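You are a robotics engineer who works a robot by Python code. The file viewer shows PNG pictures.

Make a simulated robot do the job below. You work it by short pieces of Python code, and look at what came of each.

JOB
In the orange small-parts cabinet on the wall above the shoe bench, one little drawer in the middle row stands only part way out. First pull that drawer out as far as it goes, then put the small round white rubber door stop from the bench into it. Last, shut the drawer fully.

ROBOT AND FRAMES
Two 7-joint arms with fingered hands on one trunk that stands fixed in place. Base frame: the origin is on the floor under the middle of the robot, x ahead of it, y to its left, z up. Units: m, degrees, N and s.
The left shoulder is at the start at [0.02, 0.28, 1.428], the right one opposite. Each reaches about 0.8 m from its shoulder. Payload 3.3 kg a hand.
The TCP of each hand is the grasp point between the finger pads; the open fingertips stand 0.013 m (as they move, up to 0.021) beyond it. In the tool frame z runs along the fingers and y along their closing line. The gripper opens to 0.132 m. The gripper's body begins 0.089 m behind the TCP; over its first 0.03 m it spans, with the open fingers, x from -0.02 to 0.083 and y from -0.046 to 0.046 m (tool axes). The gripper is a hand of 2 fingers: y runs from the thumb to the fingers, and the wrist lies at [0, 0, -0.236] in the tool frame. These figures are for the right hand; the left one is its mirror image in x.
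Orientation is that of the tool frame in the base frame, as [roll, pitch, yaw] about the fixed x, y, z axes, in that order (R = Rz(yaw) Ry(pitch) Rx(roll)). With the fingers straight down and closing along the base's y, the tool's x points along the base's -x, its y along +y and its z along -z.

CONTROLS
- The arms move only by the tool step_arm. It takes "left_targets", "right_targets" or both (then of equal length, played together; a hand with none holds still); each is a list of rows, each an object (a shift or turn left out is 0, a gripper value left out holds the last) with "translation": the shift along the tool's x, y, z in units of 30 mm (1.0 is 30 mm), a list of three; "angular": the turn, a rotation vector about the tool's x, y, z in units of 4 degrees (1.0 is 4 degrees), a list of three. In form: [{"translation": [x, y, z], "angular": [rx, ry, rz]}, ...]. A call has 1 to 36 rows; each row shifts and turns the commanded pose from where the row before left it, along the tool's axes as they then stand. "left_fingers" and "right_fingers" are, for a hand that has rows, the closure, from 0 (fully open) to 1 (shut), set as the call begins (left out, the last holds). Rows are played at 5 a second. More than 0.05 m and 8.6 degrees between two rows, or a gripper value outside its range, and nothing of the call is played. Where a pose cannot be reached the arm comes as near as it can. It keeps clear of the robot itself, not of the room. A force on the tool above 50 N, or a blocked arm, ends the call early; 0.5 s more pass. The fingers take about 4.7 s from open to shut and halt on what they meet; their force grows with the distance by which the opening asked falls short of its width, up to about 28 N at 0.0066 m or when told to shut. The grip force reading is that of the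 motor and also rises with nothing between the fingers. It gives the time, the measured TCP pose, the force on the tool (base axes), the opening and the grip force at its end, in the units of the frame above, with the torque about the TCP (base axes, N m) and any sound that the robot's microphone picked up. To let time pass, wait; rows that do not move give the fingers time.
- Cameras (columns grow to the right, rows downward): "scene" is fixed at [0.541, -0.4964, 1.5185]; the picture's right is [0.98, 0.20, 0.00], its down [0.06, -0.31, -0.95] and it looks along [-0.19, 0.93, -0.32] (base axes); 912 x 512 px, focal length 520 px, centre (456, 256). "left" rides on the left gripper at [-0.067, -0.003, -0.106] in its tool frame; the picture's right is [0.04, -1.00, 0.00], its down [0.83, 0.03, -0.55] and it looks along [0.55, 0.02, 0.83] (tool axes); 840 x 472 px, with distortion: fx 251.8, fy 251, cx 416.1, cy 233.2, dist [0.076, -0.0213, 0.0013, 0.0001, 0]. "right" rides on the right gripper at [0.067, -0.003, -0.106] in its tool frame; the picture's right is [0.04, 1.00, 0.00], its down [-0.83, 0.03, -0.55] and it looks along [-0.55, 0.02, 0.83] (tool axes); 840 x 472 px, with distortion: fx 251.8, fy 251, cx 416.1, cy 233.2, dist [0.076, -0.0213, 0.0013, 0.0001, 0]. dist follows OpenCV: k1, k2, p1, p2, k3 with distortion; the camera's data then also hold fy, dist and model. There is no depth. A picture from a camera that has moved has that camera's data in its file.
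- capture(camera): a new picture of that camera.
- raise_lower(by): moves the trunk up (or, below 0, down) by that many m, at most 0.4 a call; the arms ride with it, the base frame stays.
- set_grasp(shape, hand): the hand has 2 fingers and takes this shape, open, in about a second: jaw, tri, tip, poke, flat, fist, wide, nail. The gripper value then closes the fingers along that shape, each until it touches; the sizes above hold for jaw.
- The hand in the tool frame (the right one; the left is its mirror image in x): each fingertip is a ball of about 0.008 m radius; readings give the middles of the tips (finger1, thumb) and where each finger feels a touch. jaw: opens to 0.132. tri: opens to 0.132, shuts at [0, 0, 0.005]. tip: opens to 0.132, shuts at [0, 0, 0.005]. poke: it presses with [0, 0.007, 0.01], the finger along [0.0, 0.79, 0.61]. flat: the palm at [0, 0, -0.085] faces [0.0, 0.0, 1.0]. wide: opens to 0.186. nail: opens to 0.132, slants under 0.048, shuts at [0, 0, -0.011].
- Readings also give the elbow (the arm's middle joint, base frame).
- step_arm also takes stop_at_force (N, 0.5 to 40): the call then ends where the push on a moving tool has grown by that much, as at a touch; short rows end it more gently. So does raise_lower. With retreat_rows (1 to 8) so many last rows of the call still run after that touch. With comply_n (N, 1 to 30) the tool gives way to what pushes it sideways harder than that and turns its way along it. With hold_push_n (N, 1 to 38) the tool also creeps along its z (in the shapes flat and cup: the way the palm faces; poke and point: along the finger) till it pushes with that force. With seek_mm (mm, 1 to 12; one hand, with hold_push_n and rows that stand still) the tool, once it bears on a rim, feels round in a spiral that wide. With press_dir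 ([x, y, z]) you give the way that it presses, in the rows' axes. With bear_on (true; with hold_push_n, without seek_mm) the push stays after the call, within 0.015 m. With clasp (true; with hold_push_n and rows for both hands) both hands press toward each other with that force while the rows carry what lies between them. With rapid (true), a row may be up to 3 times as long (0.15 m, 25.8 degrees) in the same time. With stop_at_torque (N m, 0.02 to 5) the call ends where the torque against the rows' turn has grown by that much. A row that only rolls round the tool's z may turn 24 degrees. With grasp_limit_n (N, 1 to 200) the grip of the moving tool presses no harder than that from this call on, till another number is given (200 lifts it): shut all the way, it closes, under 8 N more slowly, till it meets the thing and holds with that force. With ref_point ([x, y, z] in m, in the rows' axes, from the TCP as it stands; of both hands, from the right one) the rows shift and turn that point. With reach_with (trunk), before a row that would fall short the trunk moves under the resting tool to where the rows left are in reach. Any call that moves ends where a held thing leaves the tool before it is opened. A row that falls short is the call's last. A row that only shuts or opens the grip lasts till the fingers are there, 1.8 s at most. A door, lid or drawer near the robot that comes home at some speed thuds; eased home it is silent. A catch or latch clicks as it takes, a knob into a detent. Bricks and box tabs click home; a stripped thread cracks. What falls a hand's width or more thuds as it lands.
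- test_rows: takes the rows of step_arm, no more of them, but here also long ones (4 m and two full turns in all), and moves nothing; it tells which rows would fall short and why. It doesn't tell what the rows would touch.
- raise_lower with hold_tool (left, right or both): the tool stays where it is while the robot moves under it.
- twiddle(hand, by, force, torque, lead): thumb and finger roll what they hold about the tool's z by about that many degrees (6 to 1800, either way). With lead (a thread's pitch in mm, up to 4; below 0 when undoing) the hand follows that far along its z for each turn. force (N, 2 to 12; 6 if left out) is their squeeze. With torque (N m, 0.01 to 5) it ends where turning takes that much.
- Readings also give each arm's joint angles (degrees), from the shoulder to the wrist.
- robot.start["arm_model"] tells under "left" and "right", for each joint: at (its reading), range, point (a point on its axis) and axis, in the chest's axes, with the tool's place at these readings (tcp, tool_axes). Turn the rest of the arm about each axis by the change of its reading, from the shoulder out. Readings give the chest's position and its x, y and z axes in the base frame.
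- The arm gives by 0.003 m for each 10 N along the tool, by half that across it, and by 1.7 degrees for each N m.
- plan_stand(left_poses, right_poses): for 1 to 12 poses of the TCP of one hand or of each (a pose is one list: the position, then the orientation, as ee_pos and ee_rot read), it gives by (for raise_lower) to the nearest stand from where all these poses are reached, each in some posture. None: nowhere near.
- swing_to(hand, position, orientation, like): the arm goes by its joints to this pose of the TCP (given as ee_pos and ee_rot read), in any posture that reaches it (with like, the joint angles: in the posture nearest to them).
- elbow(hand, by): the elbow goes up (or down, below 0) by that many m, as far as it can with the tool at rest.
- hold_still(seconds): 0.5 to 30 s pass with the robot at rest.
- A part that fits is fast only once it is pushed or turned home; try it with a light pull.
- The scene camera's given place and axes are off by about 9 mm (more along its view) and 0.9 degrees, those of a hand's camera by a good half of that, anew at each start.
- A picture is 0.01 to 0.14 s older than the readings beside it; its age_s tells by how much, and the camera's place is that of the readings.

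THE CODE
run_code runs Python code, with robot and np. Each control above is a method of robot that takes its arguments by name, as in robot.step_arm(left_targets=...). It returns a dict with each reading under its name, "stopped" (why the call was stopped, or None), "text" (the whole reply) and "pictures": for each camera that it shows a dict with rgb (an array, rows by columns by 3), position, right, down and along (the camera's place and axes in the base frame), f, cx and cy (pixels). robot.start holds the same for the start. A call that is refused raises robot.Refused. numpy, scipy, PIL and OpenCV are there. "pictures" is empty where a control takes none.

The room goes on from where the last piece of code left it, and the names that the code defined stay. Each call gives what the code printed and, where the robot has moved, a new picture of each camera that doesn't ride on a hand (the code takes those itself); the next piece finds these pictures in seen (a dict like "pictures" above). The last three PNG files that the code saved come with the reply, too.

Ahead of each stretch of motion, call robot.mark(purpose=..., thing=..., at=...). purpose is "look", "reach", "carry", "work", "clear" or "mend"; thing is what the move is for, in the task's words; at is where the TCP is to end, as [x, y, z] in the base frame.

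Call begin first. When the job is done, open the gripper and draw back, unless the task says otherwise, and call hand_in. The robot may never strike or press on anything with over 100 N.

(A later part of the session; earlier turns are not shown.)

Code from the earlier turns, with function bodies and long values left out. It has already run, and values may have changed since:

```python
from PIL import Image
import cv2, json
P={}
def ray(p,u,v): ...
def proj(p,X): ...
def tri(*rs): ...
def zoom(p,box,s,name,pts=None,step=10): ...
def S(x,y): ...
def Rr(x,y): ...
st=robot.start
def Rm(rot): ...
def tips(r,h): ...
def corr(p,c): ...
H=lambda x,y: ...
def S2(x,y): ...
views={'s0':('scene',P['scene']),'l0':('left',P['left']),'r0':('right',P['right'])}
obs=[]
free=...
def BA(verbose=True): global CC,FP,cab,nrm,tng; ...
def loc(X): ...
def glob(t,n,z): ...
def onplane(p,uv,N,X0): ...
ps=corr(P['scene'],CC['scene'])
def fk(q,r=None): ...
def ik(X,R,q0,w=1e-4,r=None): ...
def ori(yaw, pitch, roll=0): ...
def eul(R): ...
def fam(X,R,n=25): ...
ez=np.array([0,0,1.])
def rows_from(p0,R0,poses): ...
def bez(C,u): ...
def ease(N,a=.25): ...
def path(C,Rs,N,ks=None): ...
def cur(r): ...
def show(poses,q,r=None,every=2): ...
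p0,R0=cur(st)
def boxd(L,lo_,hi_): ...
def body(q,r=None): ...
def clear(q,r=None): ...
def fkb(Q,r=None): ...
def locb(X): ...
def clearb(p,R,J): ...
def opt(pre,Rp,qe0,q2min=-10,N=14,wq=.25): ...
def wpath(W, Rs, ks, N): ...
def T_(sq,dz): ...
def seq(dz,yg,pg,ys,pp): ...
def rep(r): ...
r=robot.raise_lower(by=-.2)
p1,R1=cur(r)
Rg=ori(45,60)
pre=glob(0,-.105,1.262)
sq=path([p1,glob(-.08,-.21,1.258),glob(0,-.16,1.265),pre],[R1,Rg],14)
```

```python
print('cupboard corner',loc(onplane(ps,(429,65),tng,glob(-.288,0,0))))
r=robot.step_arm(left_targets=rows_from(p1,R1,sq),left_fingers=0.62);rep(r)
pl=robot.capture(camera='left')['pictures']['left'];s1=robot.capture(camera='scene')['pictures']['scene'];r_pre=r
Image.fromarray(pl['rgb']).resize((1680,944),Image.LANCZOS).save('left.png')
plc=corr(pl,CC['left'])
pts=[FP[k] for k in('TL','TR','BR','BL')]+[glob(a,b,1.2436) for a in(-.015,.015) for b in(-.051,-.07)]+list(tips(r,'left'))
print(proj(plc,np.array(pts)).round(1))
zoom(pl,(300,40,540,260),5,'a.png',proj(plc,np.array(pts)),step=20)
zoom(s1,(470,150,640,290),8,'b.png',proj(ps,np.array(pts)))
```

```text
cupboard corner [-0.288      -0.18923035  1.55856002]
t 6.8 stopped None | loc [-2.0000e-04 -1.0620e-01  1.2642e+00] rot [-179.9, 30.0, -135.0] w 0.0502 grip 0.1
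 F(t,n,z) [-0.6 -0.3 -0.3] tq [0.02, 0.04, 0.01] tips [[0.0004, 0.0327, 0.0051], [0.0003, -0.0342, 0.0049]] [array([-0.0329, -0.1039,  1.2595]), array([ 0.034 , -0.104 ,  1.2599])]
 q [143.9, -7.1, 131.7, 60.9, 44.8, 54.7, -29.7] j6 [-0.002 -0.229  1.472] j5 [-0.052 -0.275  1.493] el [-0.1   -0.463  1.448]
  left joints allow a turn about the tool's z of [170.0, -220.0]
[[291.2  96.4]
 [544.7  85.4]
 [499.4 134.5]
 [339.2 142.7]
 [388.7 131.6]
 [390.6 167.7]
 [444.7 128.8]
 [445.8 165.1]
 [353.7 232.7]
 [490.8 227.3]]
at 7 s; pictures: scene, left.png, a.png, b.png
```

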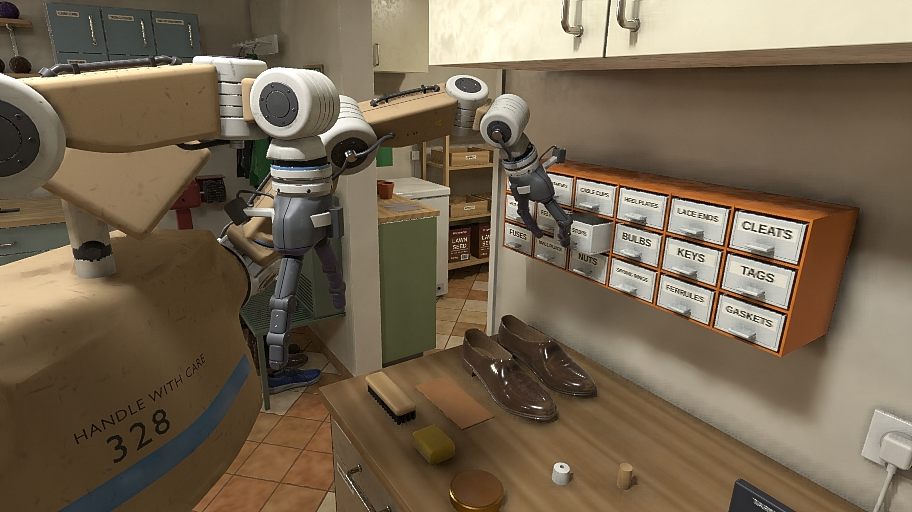

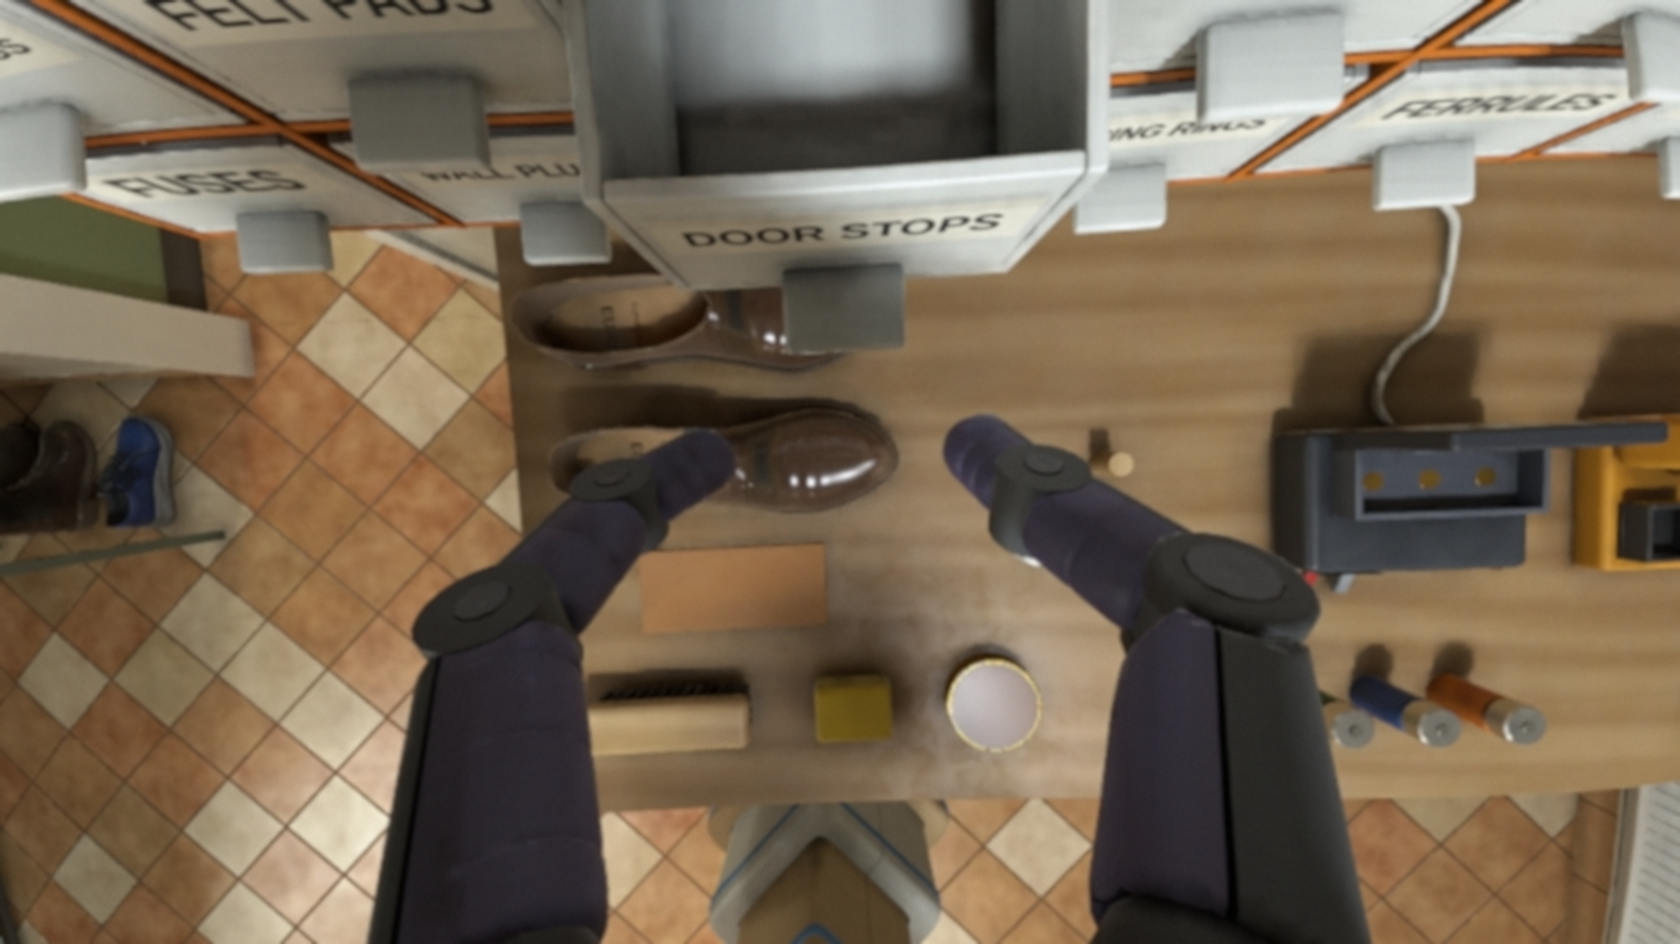

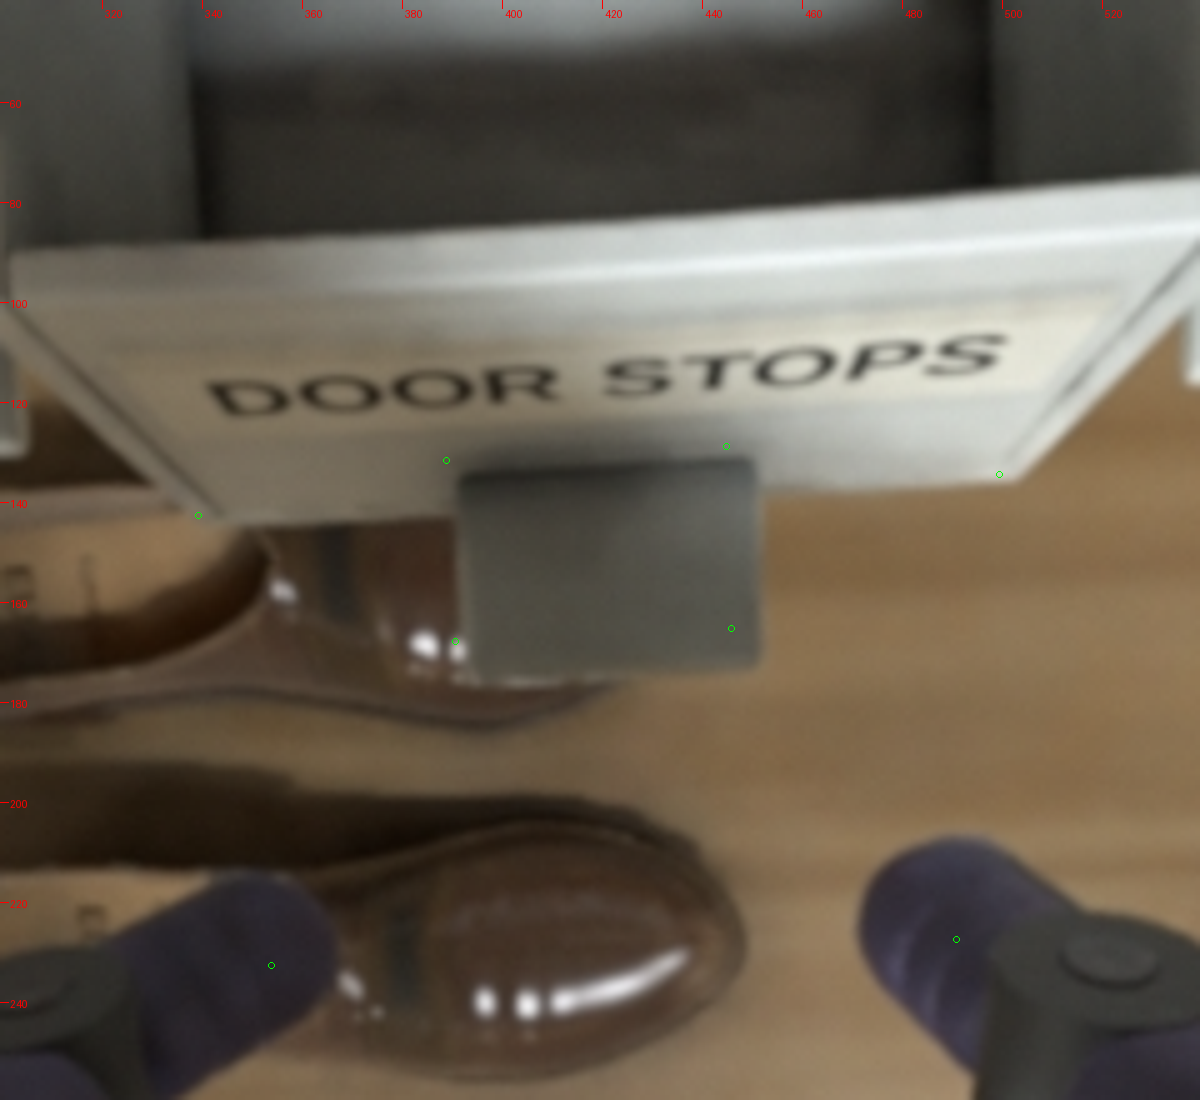

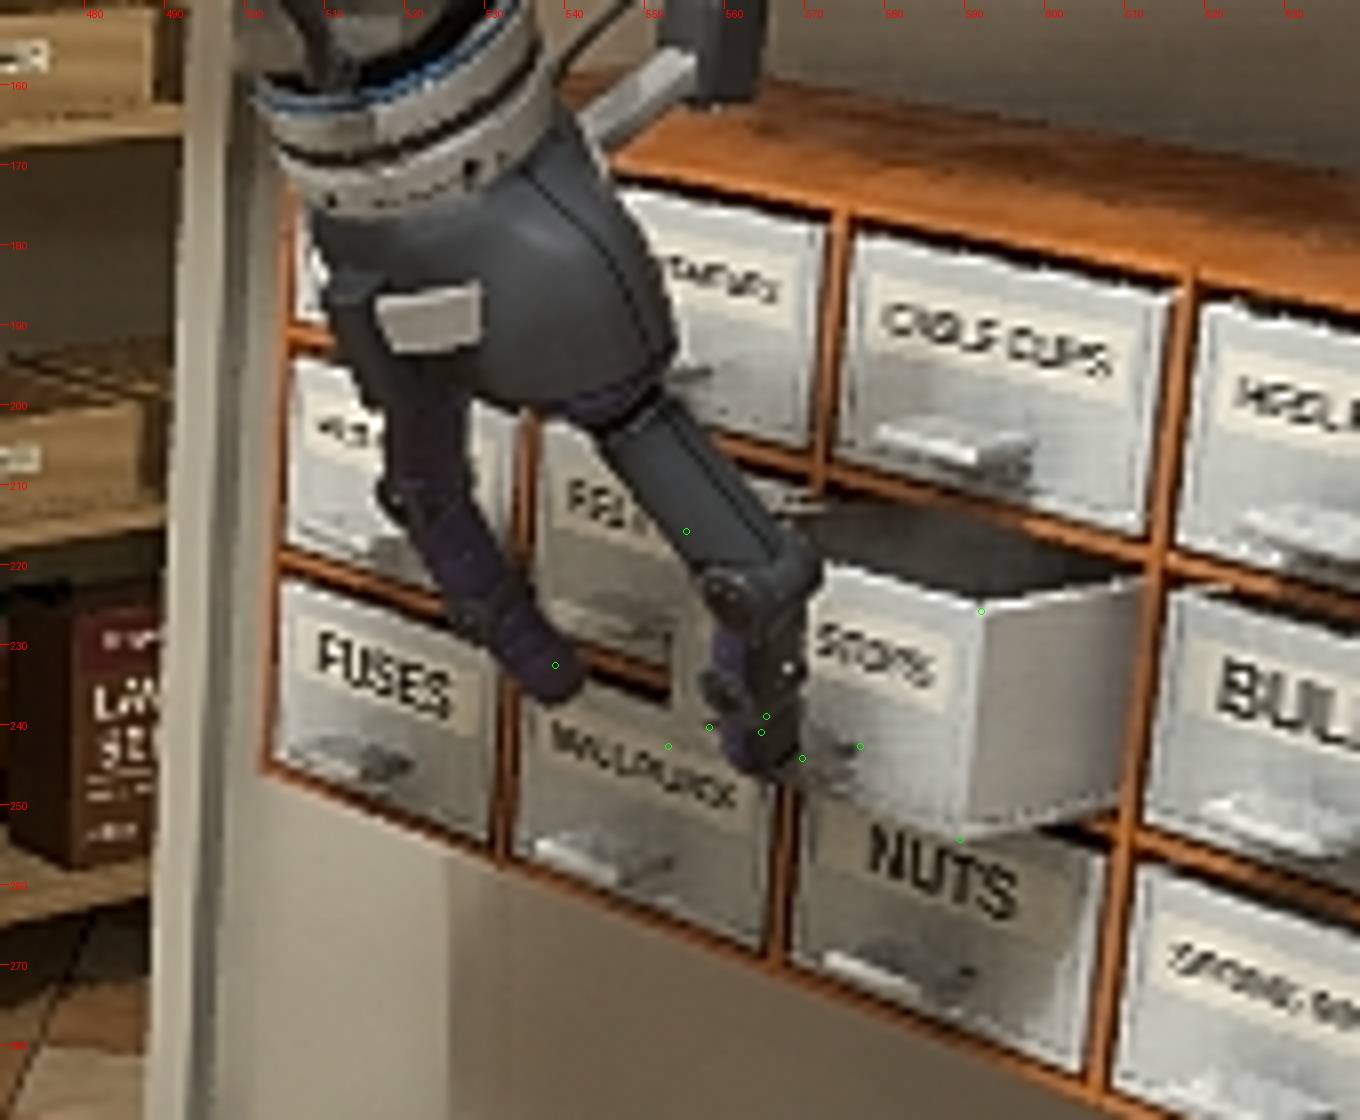

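```python
views['l1']=('left',pl);views['s1']=('scene',s1)
t1=tips(r,'left')
obs+=[('l1','fix',t1[0],(351.5,229.3),1.2),('l1','fix',t1[1],(488.5,222.5),1.2),('s1','fix',t1[0],(538.3,233.3),.7),('s1','fix',t1[1],(564.5,241.8),.7)]
for ij,uv in {(1,1):H(280,127),(4,1):H(1422,53),(1,0):H(452,223),(4,0):H(1238,178),(0,0):H(205,237),(5,0):H(1520,157)}.items(): obs.append(('l1','grid',ij,uv,1))
for k,uv in {'TL':H(586,203),'TR':H(1106,172),'BR':H(1006,271),'BL':H(680,290),'A':H(643,633),'B':H(640,550),'C':H(825,543),'D':H(828,625),'cork':H(1120,464),'tin':H(994,705)}.items(): free[k]['l1']=uv
BA()
plc=corr(pl,CC['left']);ps=corr(P['scene'],CC['scene'])
zt=np.mean([onplane(ps,S2(*a),nrm,glob(0,0,0))[2]+d*cab[5] for a,d in (((593,378),-1),((518,730),0),((446,1062),1))]);print('tab z',zt)
for uv in [(391.5,134.5),(450,131),(452,173),(393,176)]: print(loc(onplane(plc,uv,ez,np.array([0,0,zt]))).round(4))
rep(r)
```

```text
[('s0', 'fix', array([ 0.7, -1.1])), ('l0', 'fix', array([-1.5, -3.5])), ('l0', 'fix', array([-1.5, -2.4])), ('r0', 'fix', array([-0.1,  1.2])), ('r0', 'fix', array([ 1. , -1.3])), ('r0', (2, 3), array([1.3, 0. ])), ('r0', (3, 3), array([1.3, 1. ])), ('l0', (0, 0), array([1.4, 0.9])), ('r0', (0, 0), array([ 1.7, -0.5])), ('l1', 'fix', array([0. , 1.3])), ('l1', 'fix', array([0.9, 1.9])), ('l1', (1, 0), array([3.2, 0.6])), ('l1', (4, 0), array([-1.4, -0.3])), ('l1', (0, 0), array([-2. , -1.6])), ('l0', 'B', array([-0.5, -1.1])), ('r0', 'B', array([ 0. , -1.6]))]
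scene [ 1.4 -3.3 16.3] [ 0.7   0.64 -0.75]
left [ 0.  -1.9  6.6] [ 0.3  -0.44  0.62]
right [ 1.2  3.7 -7.6] [0.08 0.36 0.06]
cab [0.6116 0.52   1.2612] 44.88 [0.105  0.0653]
A [0.2734 0.4708 0.9042] [-0.2037 -0.2744  0.9042]
B [0.3301 0.5249 0.9049] [-0.2021 -0.196   0.9049]
C [0.4539 0.3986 0.9024] [-0.0253 -0.1974  0.9024]
D [0.3986 0.3444 0.9034] [-0.0258 -0.2748  0.9034]
bc [0.0731 0.426  0.8986] [-0.3134 -0.4479  0.8986]
stop [0.5828 0.2531 0.9239] [ 0.1689 -0.2087  0.9239]
cork [0.6852 0.263  0.9343] [ 0.234  -0.1291  0.9343]
tin [0.4521 0.1847 0.9161] [ 0.1251 -0.3496  0.9161]
TL [0.5431 0.5167 1.2862] [-0.046  -0.0508  1.2862]
TR [0.6085 0.4504 1.2868] [ 0.0471 -0.0513  1.2868]
BR [0.6088 0.451  1.2331] [ 0.0469 -0.0506  1.2331]
BL [0.5428 0.5176 1.2318] [-0.0469 -0.0504  1.2318]
tab z 1.2476340403959687
[-0.0147 -0.0513  1.2476]
[ 0.0156 -0.0512  1.2476]
[ 0.016  -0.0725  1.2476]
[-0.0151 -0.0725  1.2476]
t 6.8 stopped None | loc [-0.0027 -0.1022  1.2642] rot [-179.9, 30.0, -135.0] w 0.0502 grip 0.1
 F(t,n,z) [-0.6 -0.3 -0.3] tq [0.02, 0.04, 0.01] tips [[0.0004, 0.0327, 0.0051], [0.0003, -0.0342, 0.0049]] [array([-0.0354, -0.1001,  1.2595]), array([ 0.0315, -0.1   ,  1.2599])]
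 q [143.9, -7.1, 131.7, 60.9, 44.8, 54.7, -29.7] j6 [-0.004 -0.225  1.472] j5 [-0.054 -0.271  1.493] el [-0.102 -0.46   1.448]
  left joints allow a turn about the tool's z of [170.0, -220.0]
at 7 s; pictures: none, as the robot has not moved
```

```python
def line(r,X,R=None,N=4):
    p,Rc=cur(r);return rows_from(p,Rc,path([p,X],[Rc,Rc if R is None else R],N))
Z={'translation':[0,0,0],'angular':[0,0,0]}
def look(box=(300,100,540,320),sb=(470,150,640,290)):
    global pl_,s_
    pl_=robot.capture(camera='left')['pictures']['left'];s_=robot.capture(camera='scene')['pictures']['scene']
    Image.fromarray(pl_['rgb']).resize((1680,944),Image.LANCZOS).save('left.png')
    zoom(s_,sb,7,'b.png')
Rg=ori(45,60);G=glob(0,-.064,1.2495)
robot.mark(purpose='reach',thing='pull tab of the part-open drawer',at=G.tolist())
r=robot.step_arm(left_targets=line(r,G,Rg,5));rep(r)
if r['stopped'] is None and np.linalg.norm(cur(r)[0]-G)<.003:
    r=robot.step_arm(left_targets=[Z],left_fingers=1.0,grasp_limit_n=14);rep(r)
print(r['text'])
look()
```

```text
t 8.1 stopped None | loc [ 7.0000e-04 -6.4400e-02  1.2488e+00] rot [179.9, 30.0, -134.9] w 0.0502 grip 0.1
 F(t,n,z) [-0.2  0.4  0.7] tq [-0.03, 0.02, 0.03] tips [[0.0004, 0.0327, 0.0051], [0.0003, -0.0342, 0.0049]] [array([-0.032 , -0.0624,  1.2442]), array([ 0.0349, -0.0621,  1.2444])]
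 q [137.6, 0.4, 135.4, 48.3, 41.7, 58.8, -29.9] j6 [ 0.    -0.187  1.456] j5 [-0.052 -0.231  1.473] el [-0.11  -0.421  1.425]
  left joints allow a turn about the tool's z of [170.0, -220.0]
t 9.6 stopped None | loc [ 8.0000e-04 -6.4500e-02  1.2487e+00] rot [-179.9, 30.0, -135.0] w 0.0286 grip 14.2
 F(t,n,z) [-0.2  0.4 -0.3] tq [0.03, 0.02, -0.01] tips [[0.0002, 0.022, 0.0046], [0.0004, -0.0214, 0.0044]] [array([-0.0212, -0.0624,  1.2446]), array([ 0.0222, -0.0626,  1.2447])]
 q [137.7, 0.3, 135.2, 48.5, 41.8, 58.5, -30.0] j6 [-0.    -0.187  1.457] j5 [-0.052 -0.232  1.473] el [-0.11  -0.416  1.427]
  left_mean force [0.07, 0.02, -0.02]
  left_touch [[-0.0004, 0.0166, 0.0053], [-0.0001, -0.0155, 0.0041]]
  right_mean force [-0.04, -0.14, -0.15]
  left joints allow a turn about the tool's z of [170.0, -220.0]
time_s: 9.6
left_ee_pos: [0.5664, 0.4739, 1.2487]
left_ee_rot: [-179.9, 30.0, -135.0]
left_contact_force: [0.1, 0.4, -0.3]
left_mean force: [0.07, 0.02, -0.02]
left_wrist_torque: [0.03, 0.02, -0.01]
left_width: 0.0286
left_grip_force: 14.2
left_shape: jaw
left_fingertips: [[0.0002, 0.022, 0.0046], [0.0004, -0.0214, 0.0044]]
left_touch: [[-0.0004, 0.0166, 0.0053], [-0.0001, -0.0155, 0.0041]]
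left_joint angles: [137.7, 0.3, 135.2, 48.5, 41.8, 58.5, -30.0]
left_elbow: [0.2388, 0.3046, 1.4273]
right_ee_pos: [0.2838, 0.0107, 1.2635]
right_ee_rot: [-179.8, 0.0, -180.0]
right_contact_force: [-0.1, -0.3, 0.0]
right_mean force: [-0.04, -0.14, -0.15]
right_wrist_torque: [-0.04, -0.01, 0.05]
right_width: 0.1321
right_grip_force: 0.1
right_shape: jaw
right_fingertips: [[0.0008, 0.0743, 0.0048], [0.0, -0.0741, 0.0036]]
right_joint angles: [166.1, -19.7, -122.5, 66.9, -61.7, 87.2, 87.8]
right_elbow: [0.107, -0.1595, 1.4802]
left joints allow a turn about the tool's z of: [170.0, -220.0]
trunk travel left (down, up): [-0.509, 0.251]
chest position: [0.0081, 0.0025, 1.2276]
chest axes: [[0.9998, 0.0, -0.0212], [0.0, 1.0, -0.0018], [0.0212, 0.0018, 0.9998]]
at 10 s; pictures: scene, left.png, b.png
```

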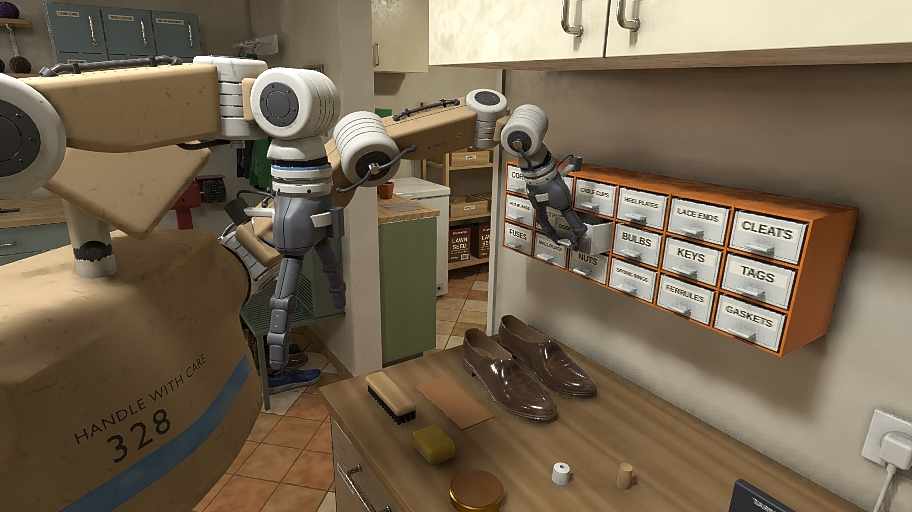

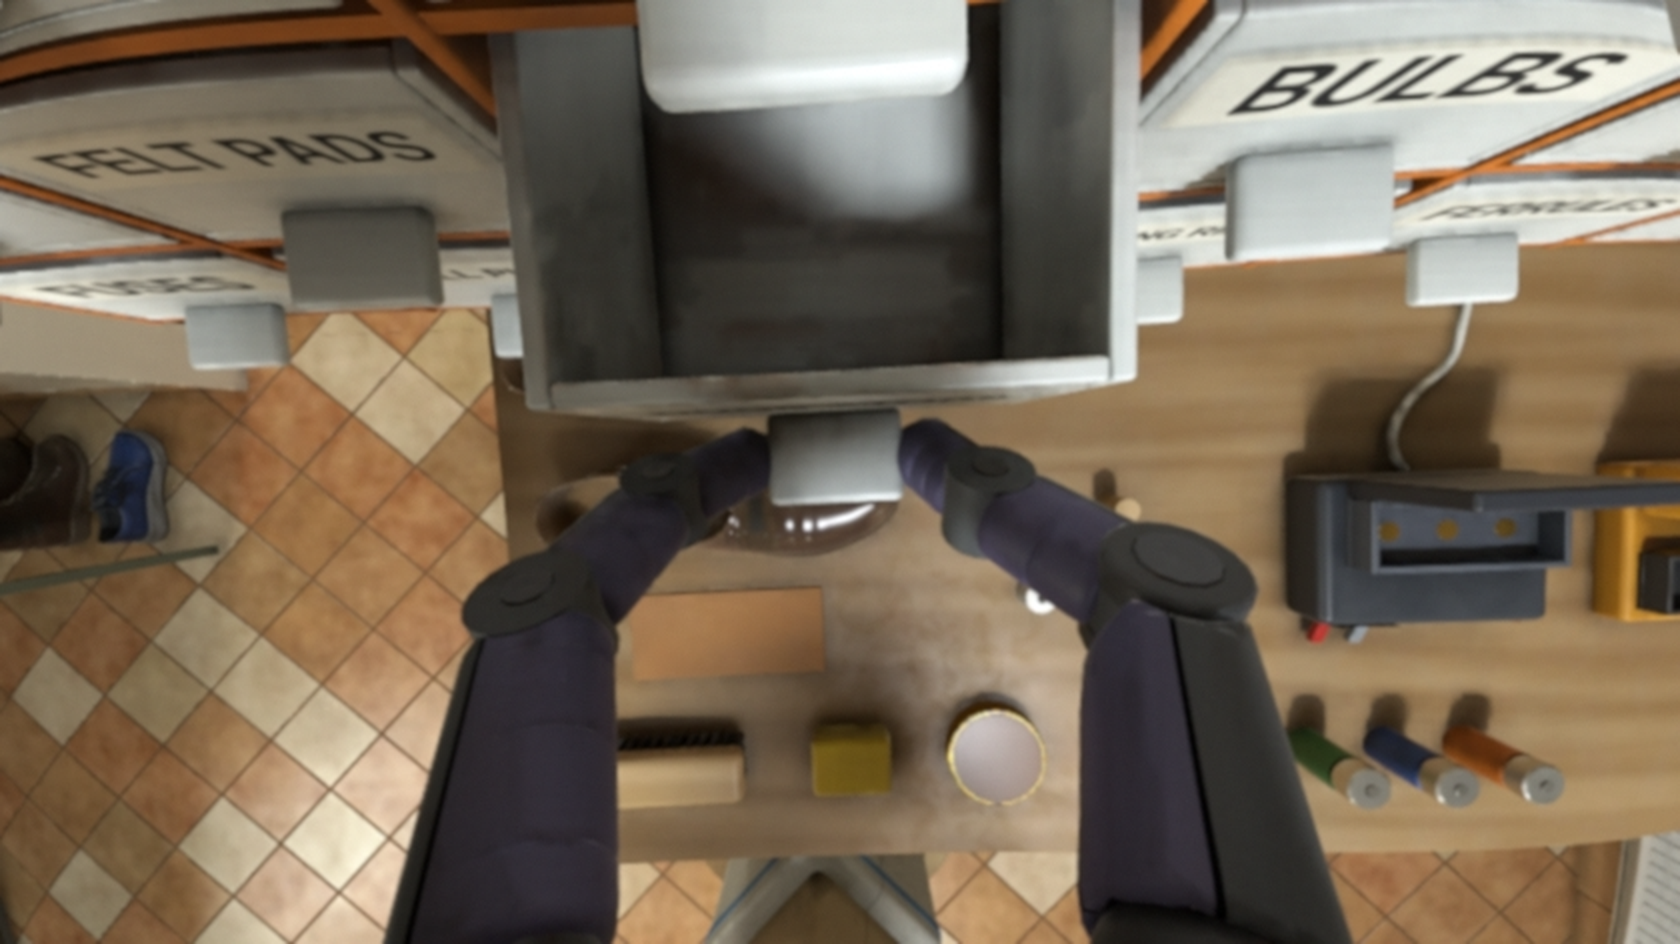

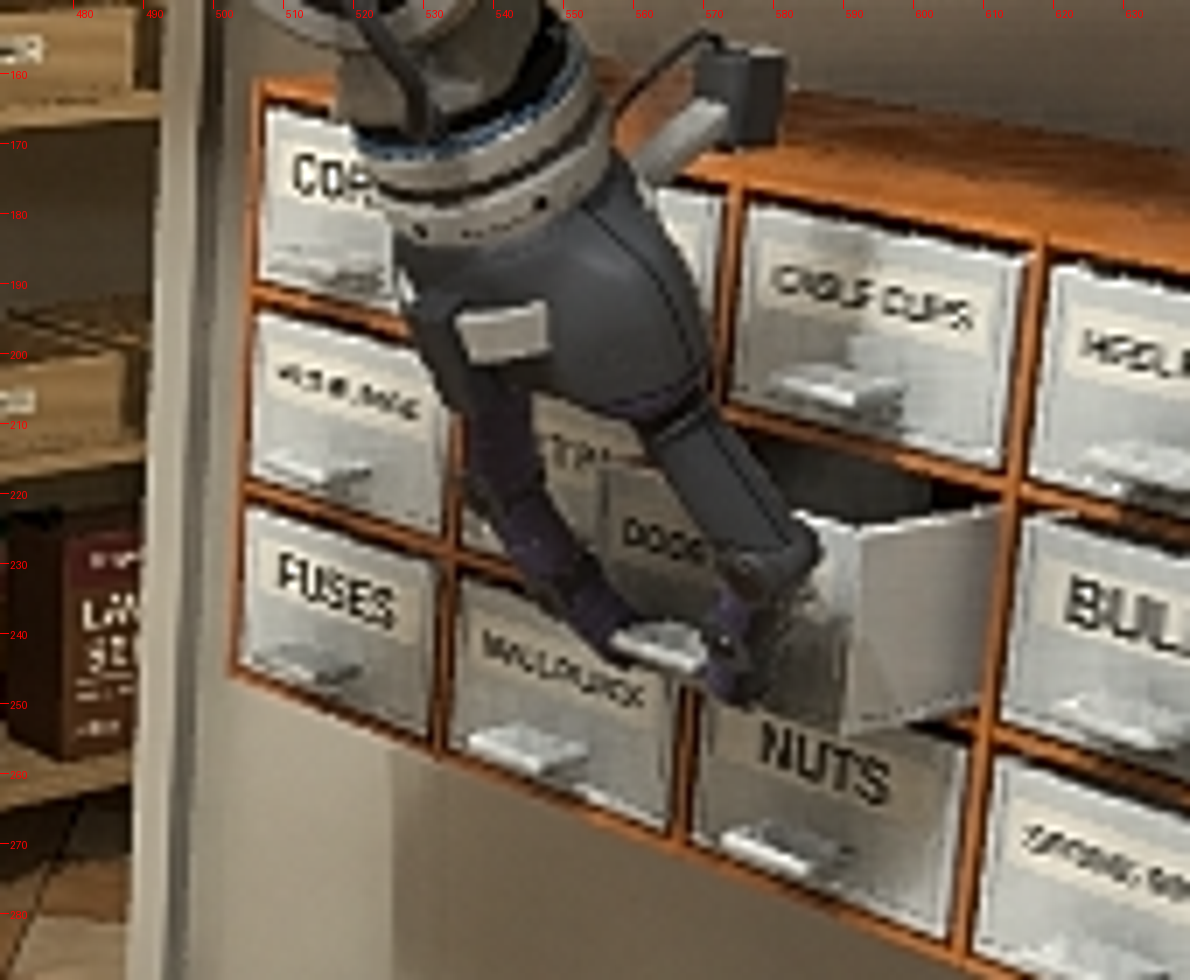

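```python
pl_grip=pl_;r_grip=r
p,R=cur(r)
steps=[.003]+[.005]*6+[.003]*13
sq=[(p-nrm*d,R) for d in np.cumsum(steps)]
rw=rows_from(p,R,sq);print(robot.test_rows(left_targets=rw)['text'])
robot.mark(purpose='work',thing='pull the drawer out as far as it goes',at=sq[-1][0].tolist())
r=robot.step_arm(left_targets=rw,stop_at_force=6);rep(r);print('pulled',(p-cur(r)[0])@nrm)
look()
```

```text
every row is in reach
left fingertips at the last pose, as now bent (base frame): [[0.501, 0.441, 1.244], [0.532, 0.41, 1.245]]
t 13.9 stopped stopped in row 19 (left hand): the force on the tool changed by as much as was asked; the commanded pose now lies on the row's line, as far along as the tool got | loc [ 9.000e-04 -1.248e-01  1.248e+00] rot [-179.9, 30.2, -134.9] w 0.0276 grip 14.1
 F(t,n,z) [2.  3.  0.4] tq [0.01, 0.0, -0.02] tips [[0.0004, 0.021, 0.0051], [0.0004, -0.0225, 0.0037]] [array([-0.0201, -0.1227,  1.2434]), array([ 0.0234, -0.1233,  1.2446])]
 q [145.0, -14.0, 128.3, 71.3, 46.7, 48.1, -29.6] j6 [-0.002 -0.249  1.456] j5 [-0.048 -0.295  1.484] el [-0.081 -0.492  1.447]
  left_touch [[-0.0001, 0.0161, 0.0045], [-0.0001, -0.0155, 0.003]]
  left joints allow a turn about the tool's z of [170.0, -220.0]
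  stopped in row 19 (left hand) the force on the tool changed by as much as was asked; the commanded pose now lies on the row's line, as far along as the tool got
pulled 0.06031621917719306
at 14 s; pictures: scene, left.png, b.png
```

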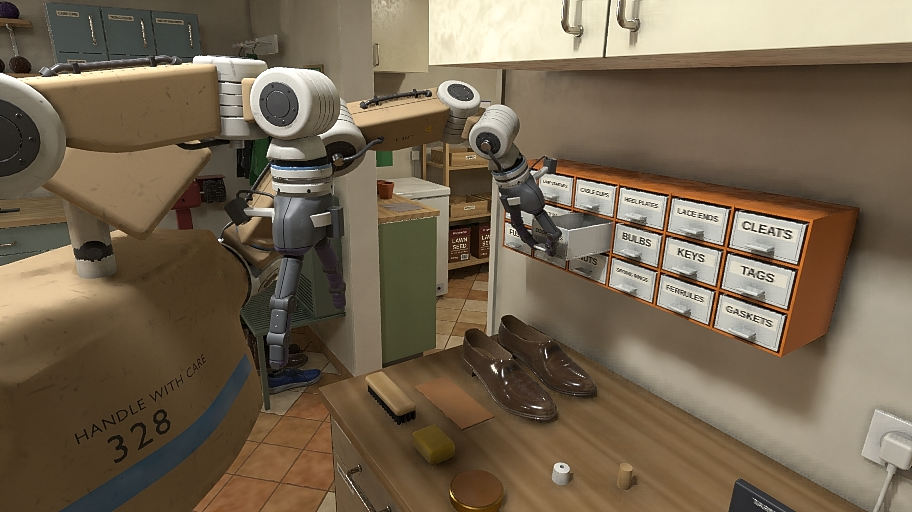

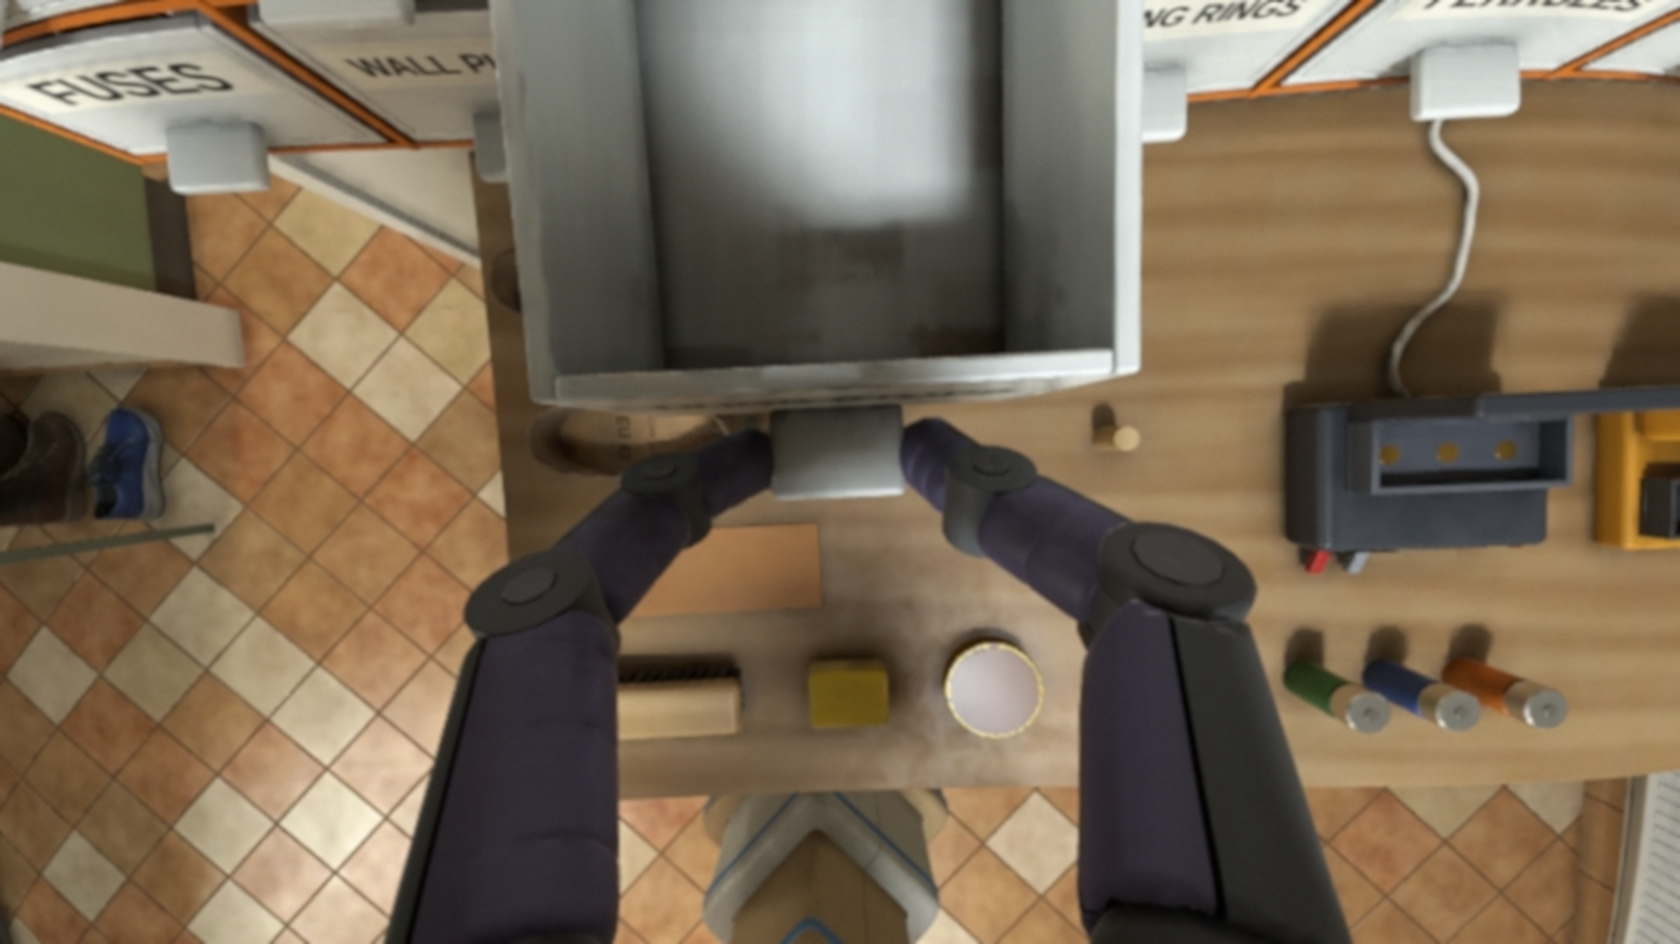

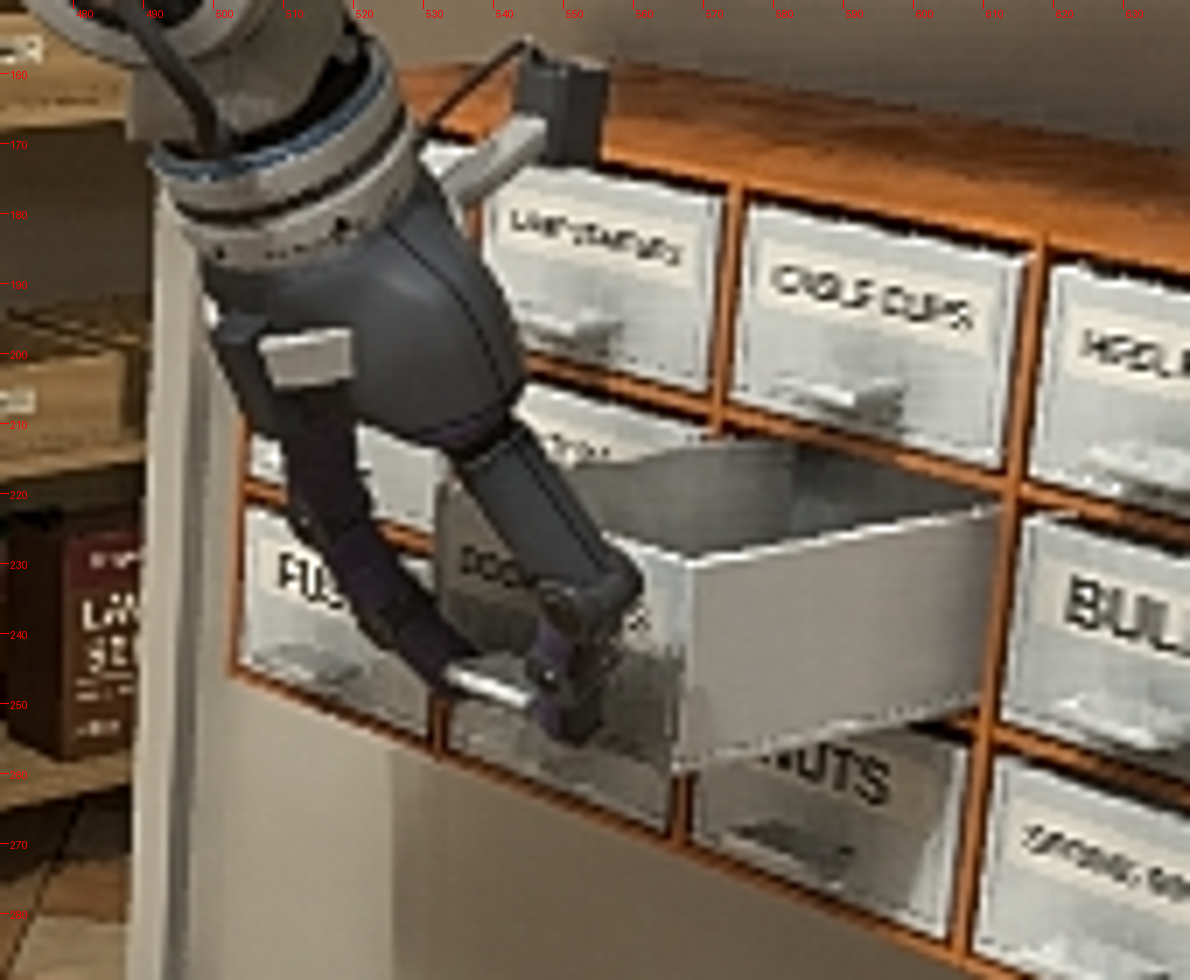

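```python
pl_a=pl_;s_a=s_
p,R=cur(r)
robot.mark(purpose='work',thing='pull the drawer against its end stop',at=(p-nrm*.002).tolist())
r=robot.step_arm(left_targets=rows_from(p,R,[(p-nrm*d,R) for d in (.0012,.0024,.0036)]),stop_at_force=10);rep(r);print('pulled',(p-cur(r)[0])@nrm)
look()
a=cv2.cvtColor(pl_a['rgb'],cv2.COLOR_RGB2GRAY).astype('f');b=cv2.cvtColor(pl_['rgb'],cv2.COLOR_RGB2GRAY).astype('f')
for im,pp in((a,pl_a),(b,pl_)):
    col=im[168:184,480:495].mean(1);g=np.maximum(np.diff(col),0)**2;v=168.5+(g*np.arange(len(g))).sum()/g.sum()
    print(v,loc(onplane(corr(pp,CC['left']),(487,v),ez,np.array([0,0,1.2865]))).round(4))
```

```text
t 14.6 stopped None | loc [ 7.000e-04 -1.260e-01  1.247e+00] rot [-179.7, 30.2, -134.9] w 0.0276 grip 13.9
 F(t,n,z) [1.  8.8 0. ] tq [0.03, -0.02, -0.01] tips [[0.0004, 0.021, 0.0051], [0.0004, -0.0225, 0.0037]] [array([-0.0203, -0.1238,  1.2423]), array([ 0.0232, -0.1245,  1.2437])]
 q [145.3, -14.6, 128.1, 72.1, 46.7, 47.7, -29.6] j6 [ 0.    -0.251  1.455] j5 [-0.045 -0.297  1.483] el [-0.079 -0.494  1.449]
  left_touch [[0.0002, 0.0158, 0.0053], [0.0, -0.0168, 0.0044]]
  left joints allow a turn about the tool's z of [160.0, -210.0]
pulled 0.0012025414079693823
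177.82966565777662 [ 0.0223 -0.1074  1.2865]
174.34814023388537 [ 0.0227 -0.1066  1.2865]
at 15 s; pictures: scene, left.png, b.png
```

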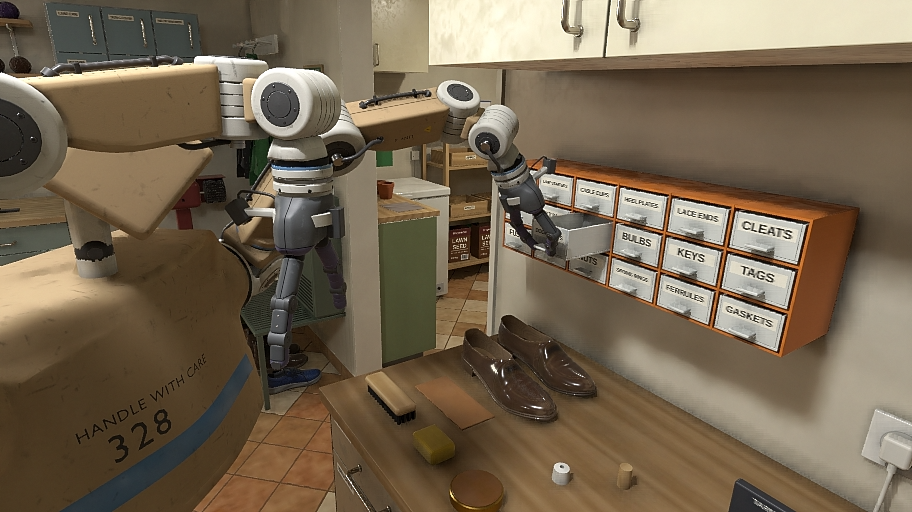

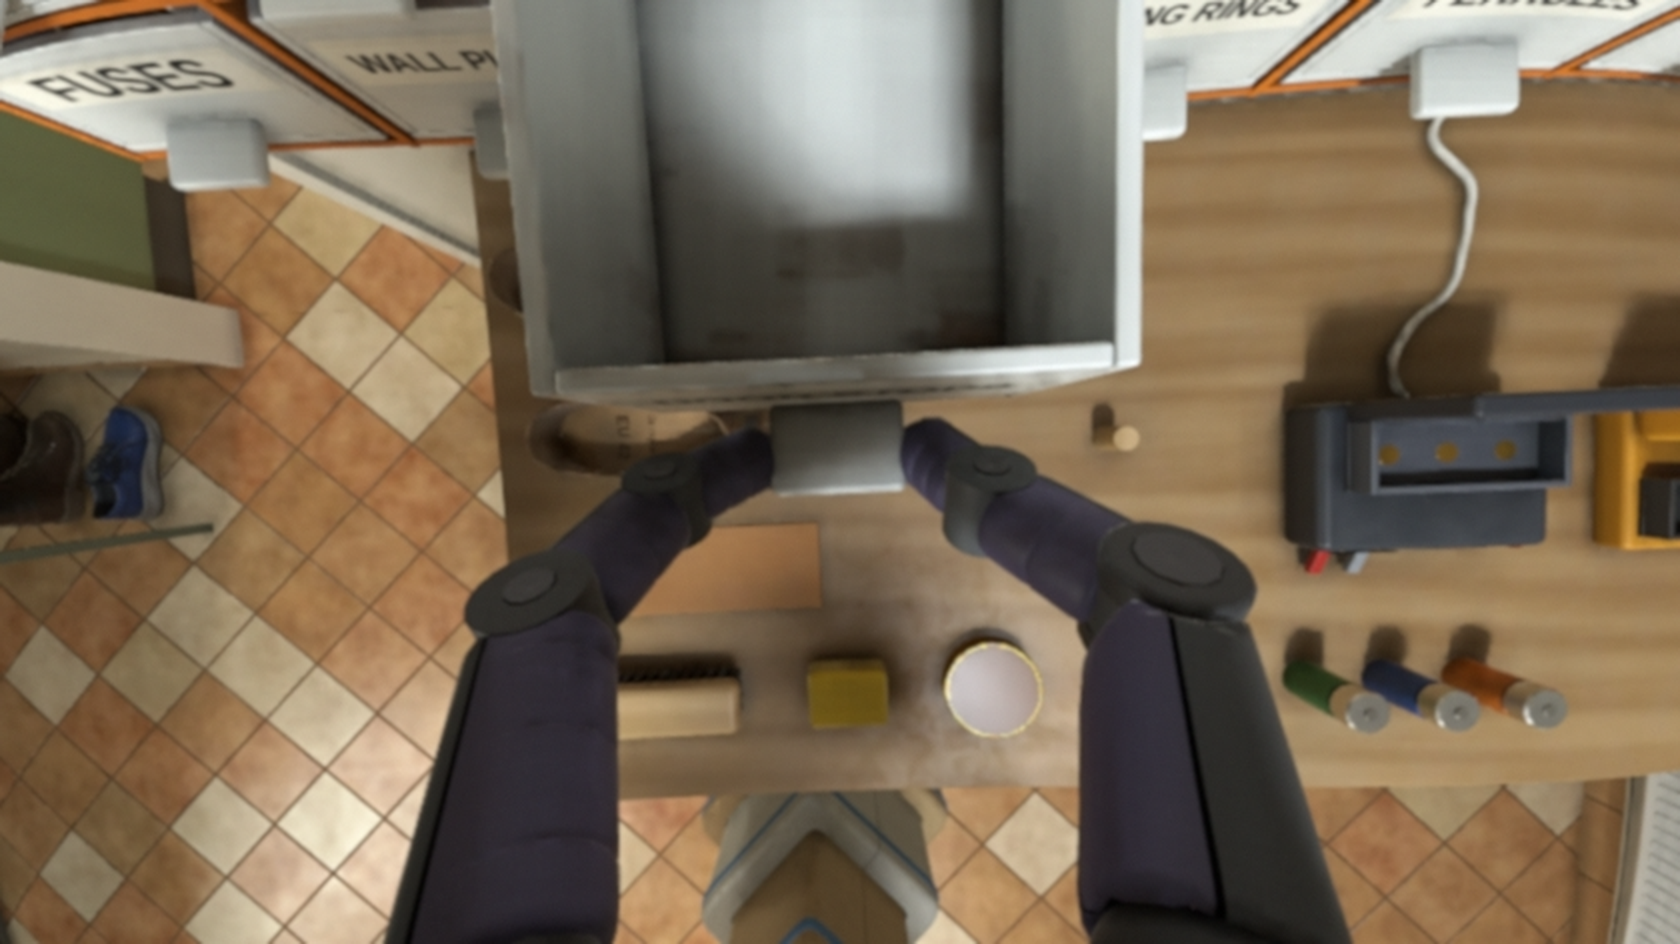

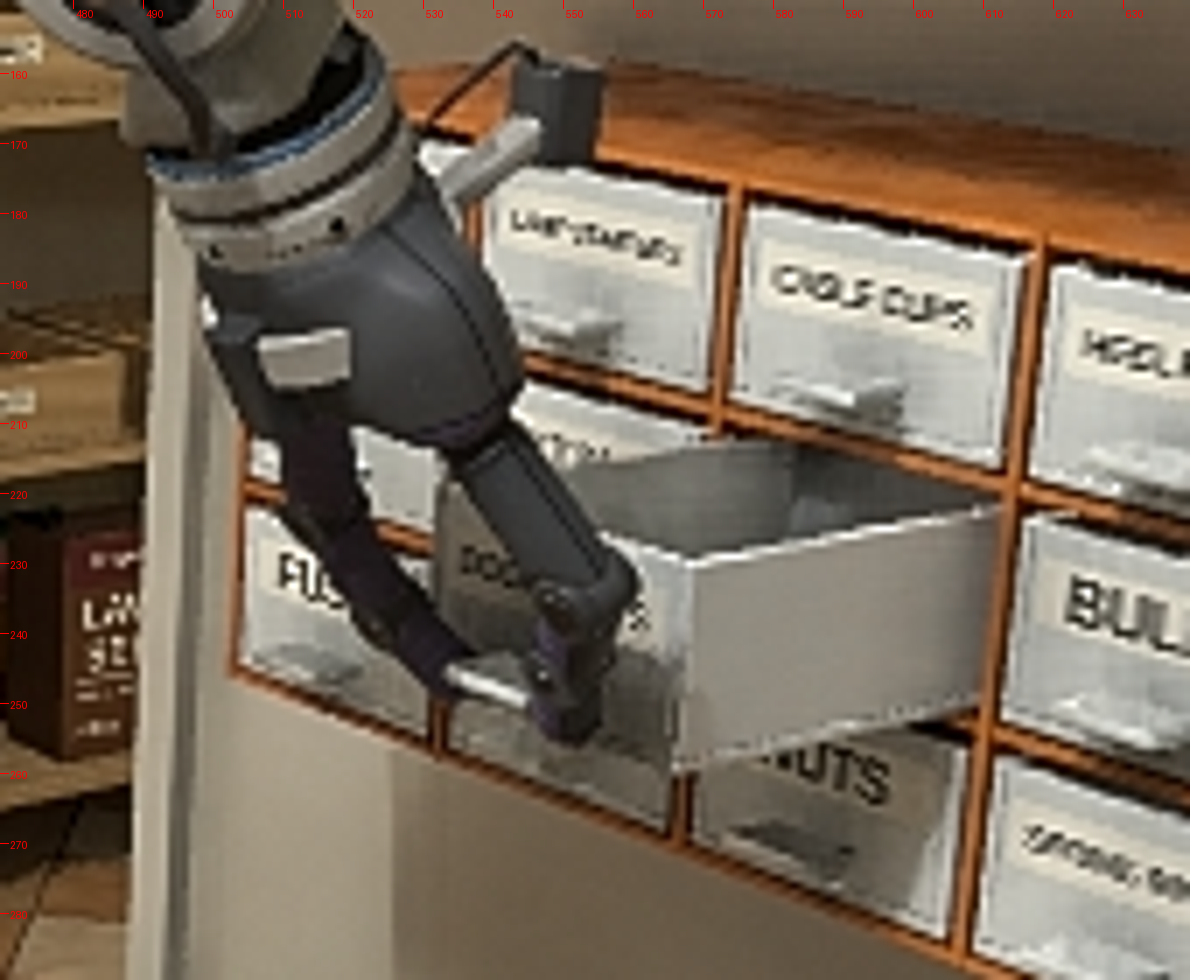

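```python
def fingergeo(pp,rr,pts):
    p,R=cur(rr);c=corr(pp,CC['left'])
    for n_,uv,x in pts:
        X=onplane(c,H(*uv),R[:,0],p+R[:,0]*x);print('  ',n_,(R.T@(X-p)).round(4))
print('28mm');fingergeo(pl_,r,[('k2',(530,588),-.011),('k2 out',(466,612),-.011),('k3',(660,470),-.0095),('k3 out',(622,483),-.0095),('t2',(1178,555),-.012),('t2 out',(1256,592),-.012),('t3',(990,458),-.0105),('t3 out',(1037,472),-.0105)])
print('50mm');fingergeo(pl,r_pre,[('k2',(483,600),-.011),('k2 out',(413,632),-.011),('k3',(608,474),-.0095),('k3 out',(570,488),-.0095),('t2',(1232,570),-.012),('t2 out',(1320,607),-.012),('t3',(1044,458),-.0105),('t3 out',(1091,472),-.0105)])
zb=.901
zoom(pl_grip,(490,270,550,330),12,'a.png')
Xt,e=tri(ray(ps,561.3,466.8),ray(corr(P['right'],CC['right']),491.4,217),ray(corr(pl_grip,CC['left']),*H(1041,598)));print(Xt,e)
for uv in [(553.2,466),(569.5,468),(561,461.5),(563,472.4)]: print('top',(onplane(ps,uv,ez,Xt)-Xt).round(4))
for uv in [(551.3,477.5),(568.7,479.5),(561.5,484.6)]: print('bot',(onplane(ps,uv,ez,ez*zb)-Xt).round(4))
c=corr(pl_,CC['left'])
for uv,z in [((558,370),1.2865),((1113,343),1.2865),((665,355),1.236),((1005,335),1.236)]: print(loc(onplane(c,H(*uv),ez,ez*z)).round(4))
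print('shoe toe',loc(onplane(plc,H(900,455),ez,ez*.92)))
```

```text
28mm
   k2 [-0.011   0.0458 -0.0462]
   k2 out [-0.011   0.0525 -0.0502]
   k3 [-0.0095  0.0368 -0.0131]
   k3 out [-0.0095  0.0431 -0.0173]
   t2 [-0.012  -0.0482 -0.0451]
   t2 out [-0.012  -0.0538 -0.0521]
   t3 [-0.0105 -0.03   -0.0153]
   t3 out [-0.0105 -0.0372 -0.0208]
50mm
   k2 [-0.011   0.0501 -0.0477]
   k2 out [-0.011   0.0562 -0.0527]
   k3 [-0.0095  0.0459 -0.0139]
   k3 out [-0.0095  0.0515 -0.0182]
   t2 [-0.012  -0.0531 -0.0482]
   t2 out [-0.012  -0.0589 -0.0546]
   t3 [-0.0105 -0.04   -0.0166]
   t3 out [-0.0105 -0.0464 -0.0219]
[0.58327014 0.25536652 0.92095499] [0.001, 0.0017, 0.0012]
top [-0.0132  0.0007  0.    ]
top [0.0134 0.0016 0.    ]
top [-0.0005  0.0147  0.    ]
top [ 0.0028 -0.0113  0.    ]
bot [-0.0149 -0.0036 -0.02  ]
bot [ 0.0136 -0.0022 -0.02  ]
bot [ 0.0019 -0.0167 -0.02  ]
[-0.0423 -0.1071  1.2865]
[ 0.0432 -0.1069  1.2865]
[-0.043  -0.0962  1.236 ]
[ 0.0433 -0.0952  1.236 ]
shoe toe [ 0.04822454 -0.11363641  0.92      ]
at 15 s; pictures: a.png
```

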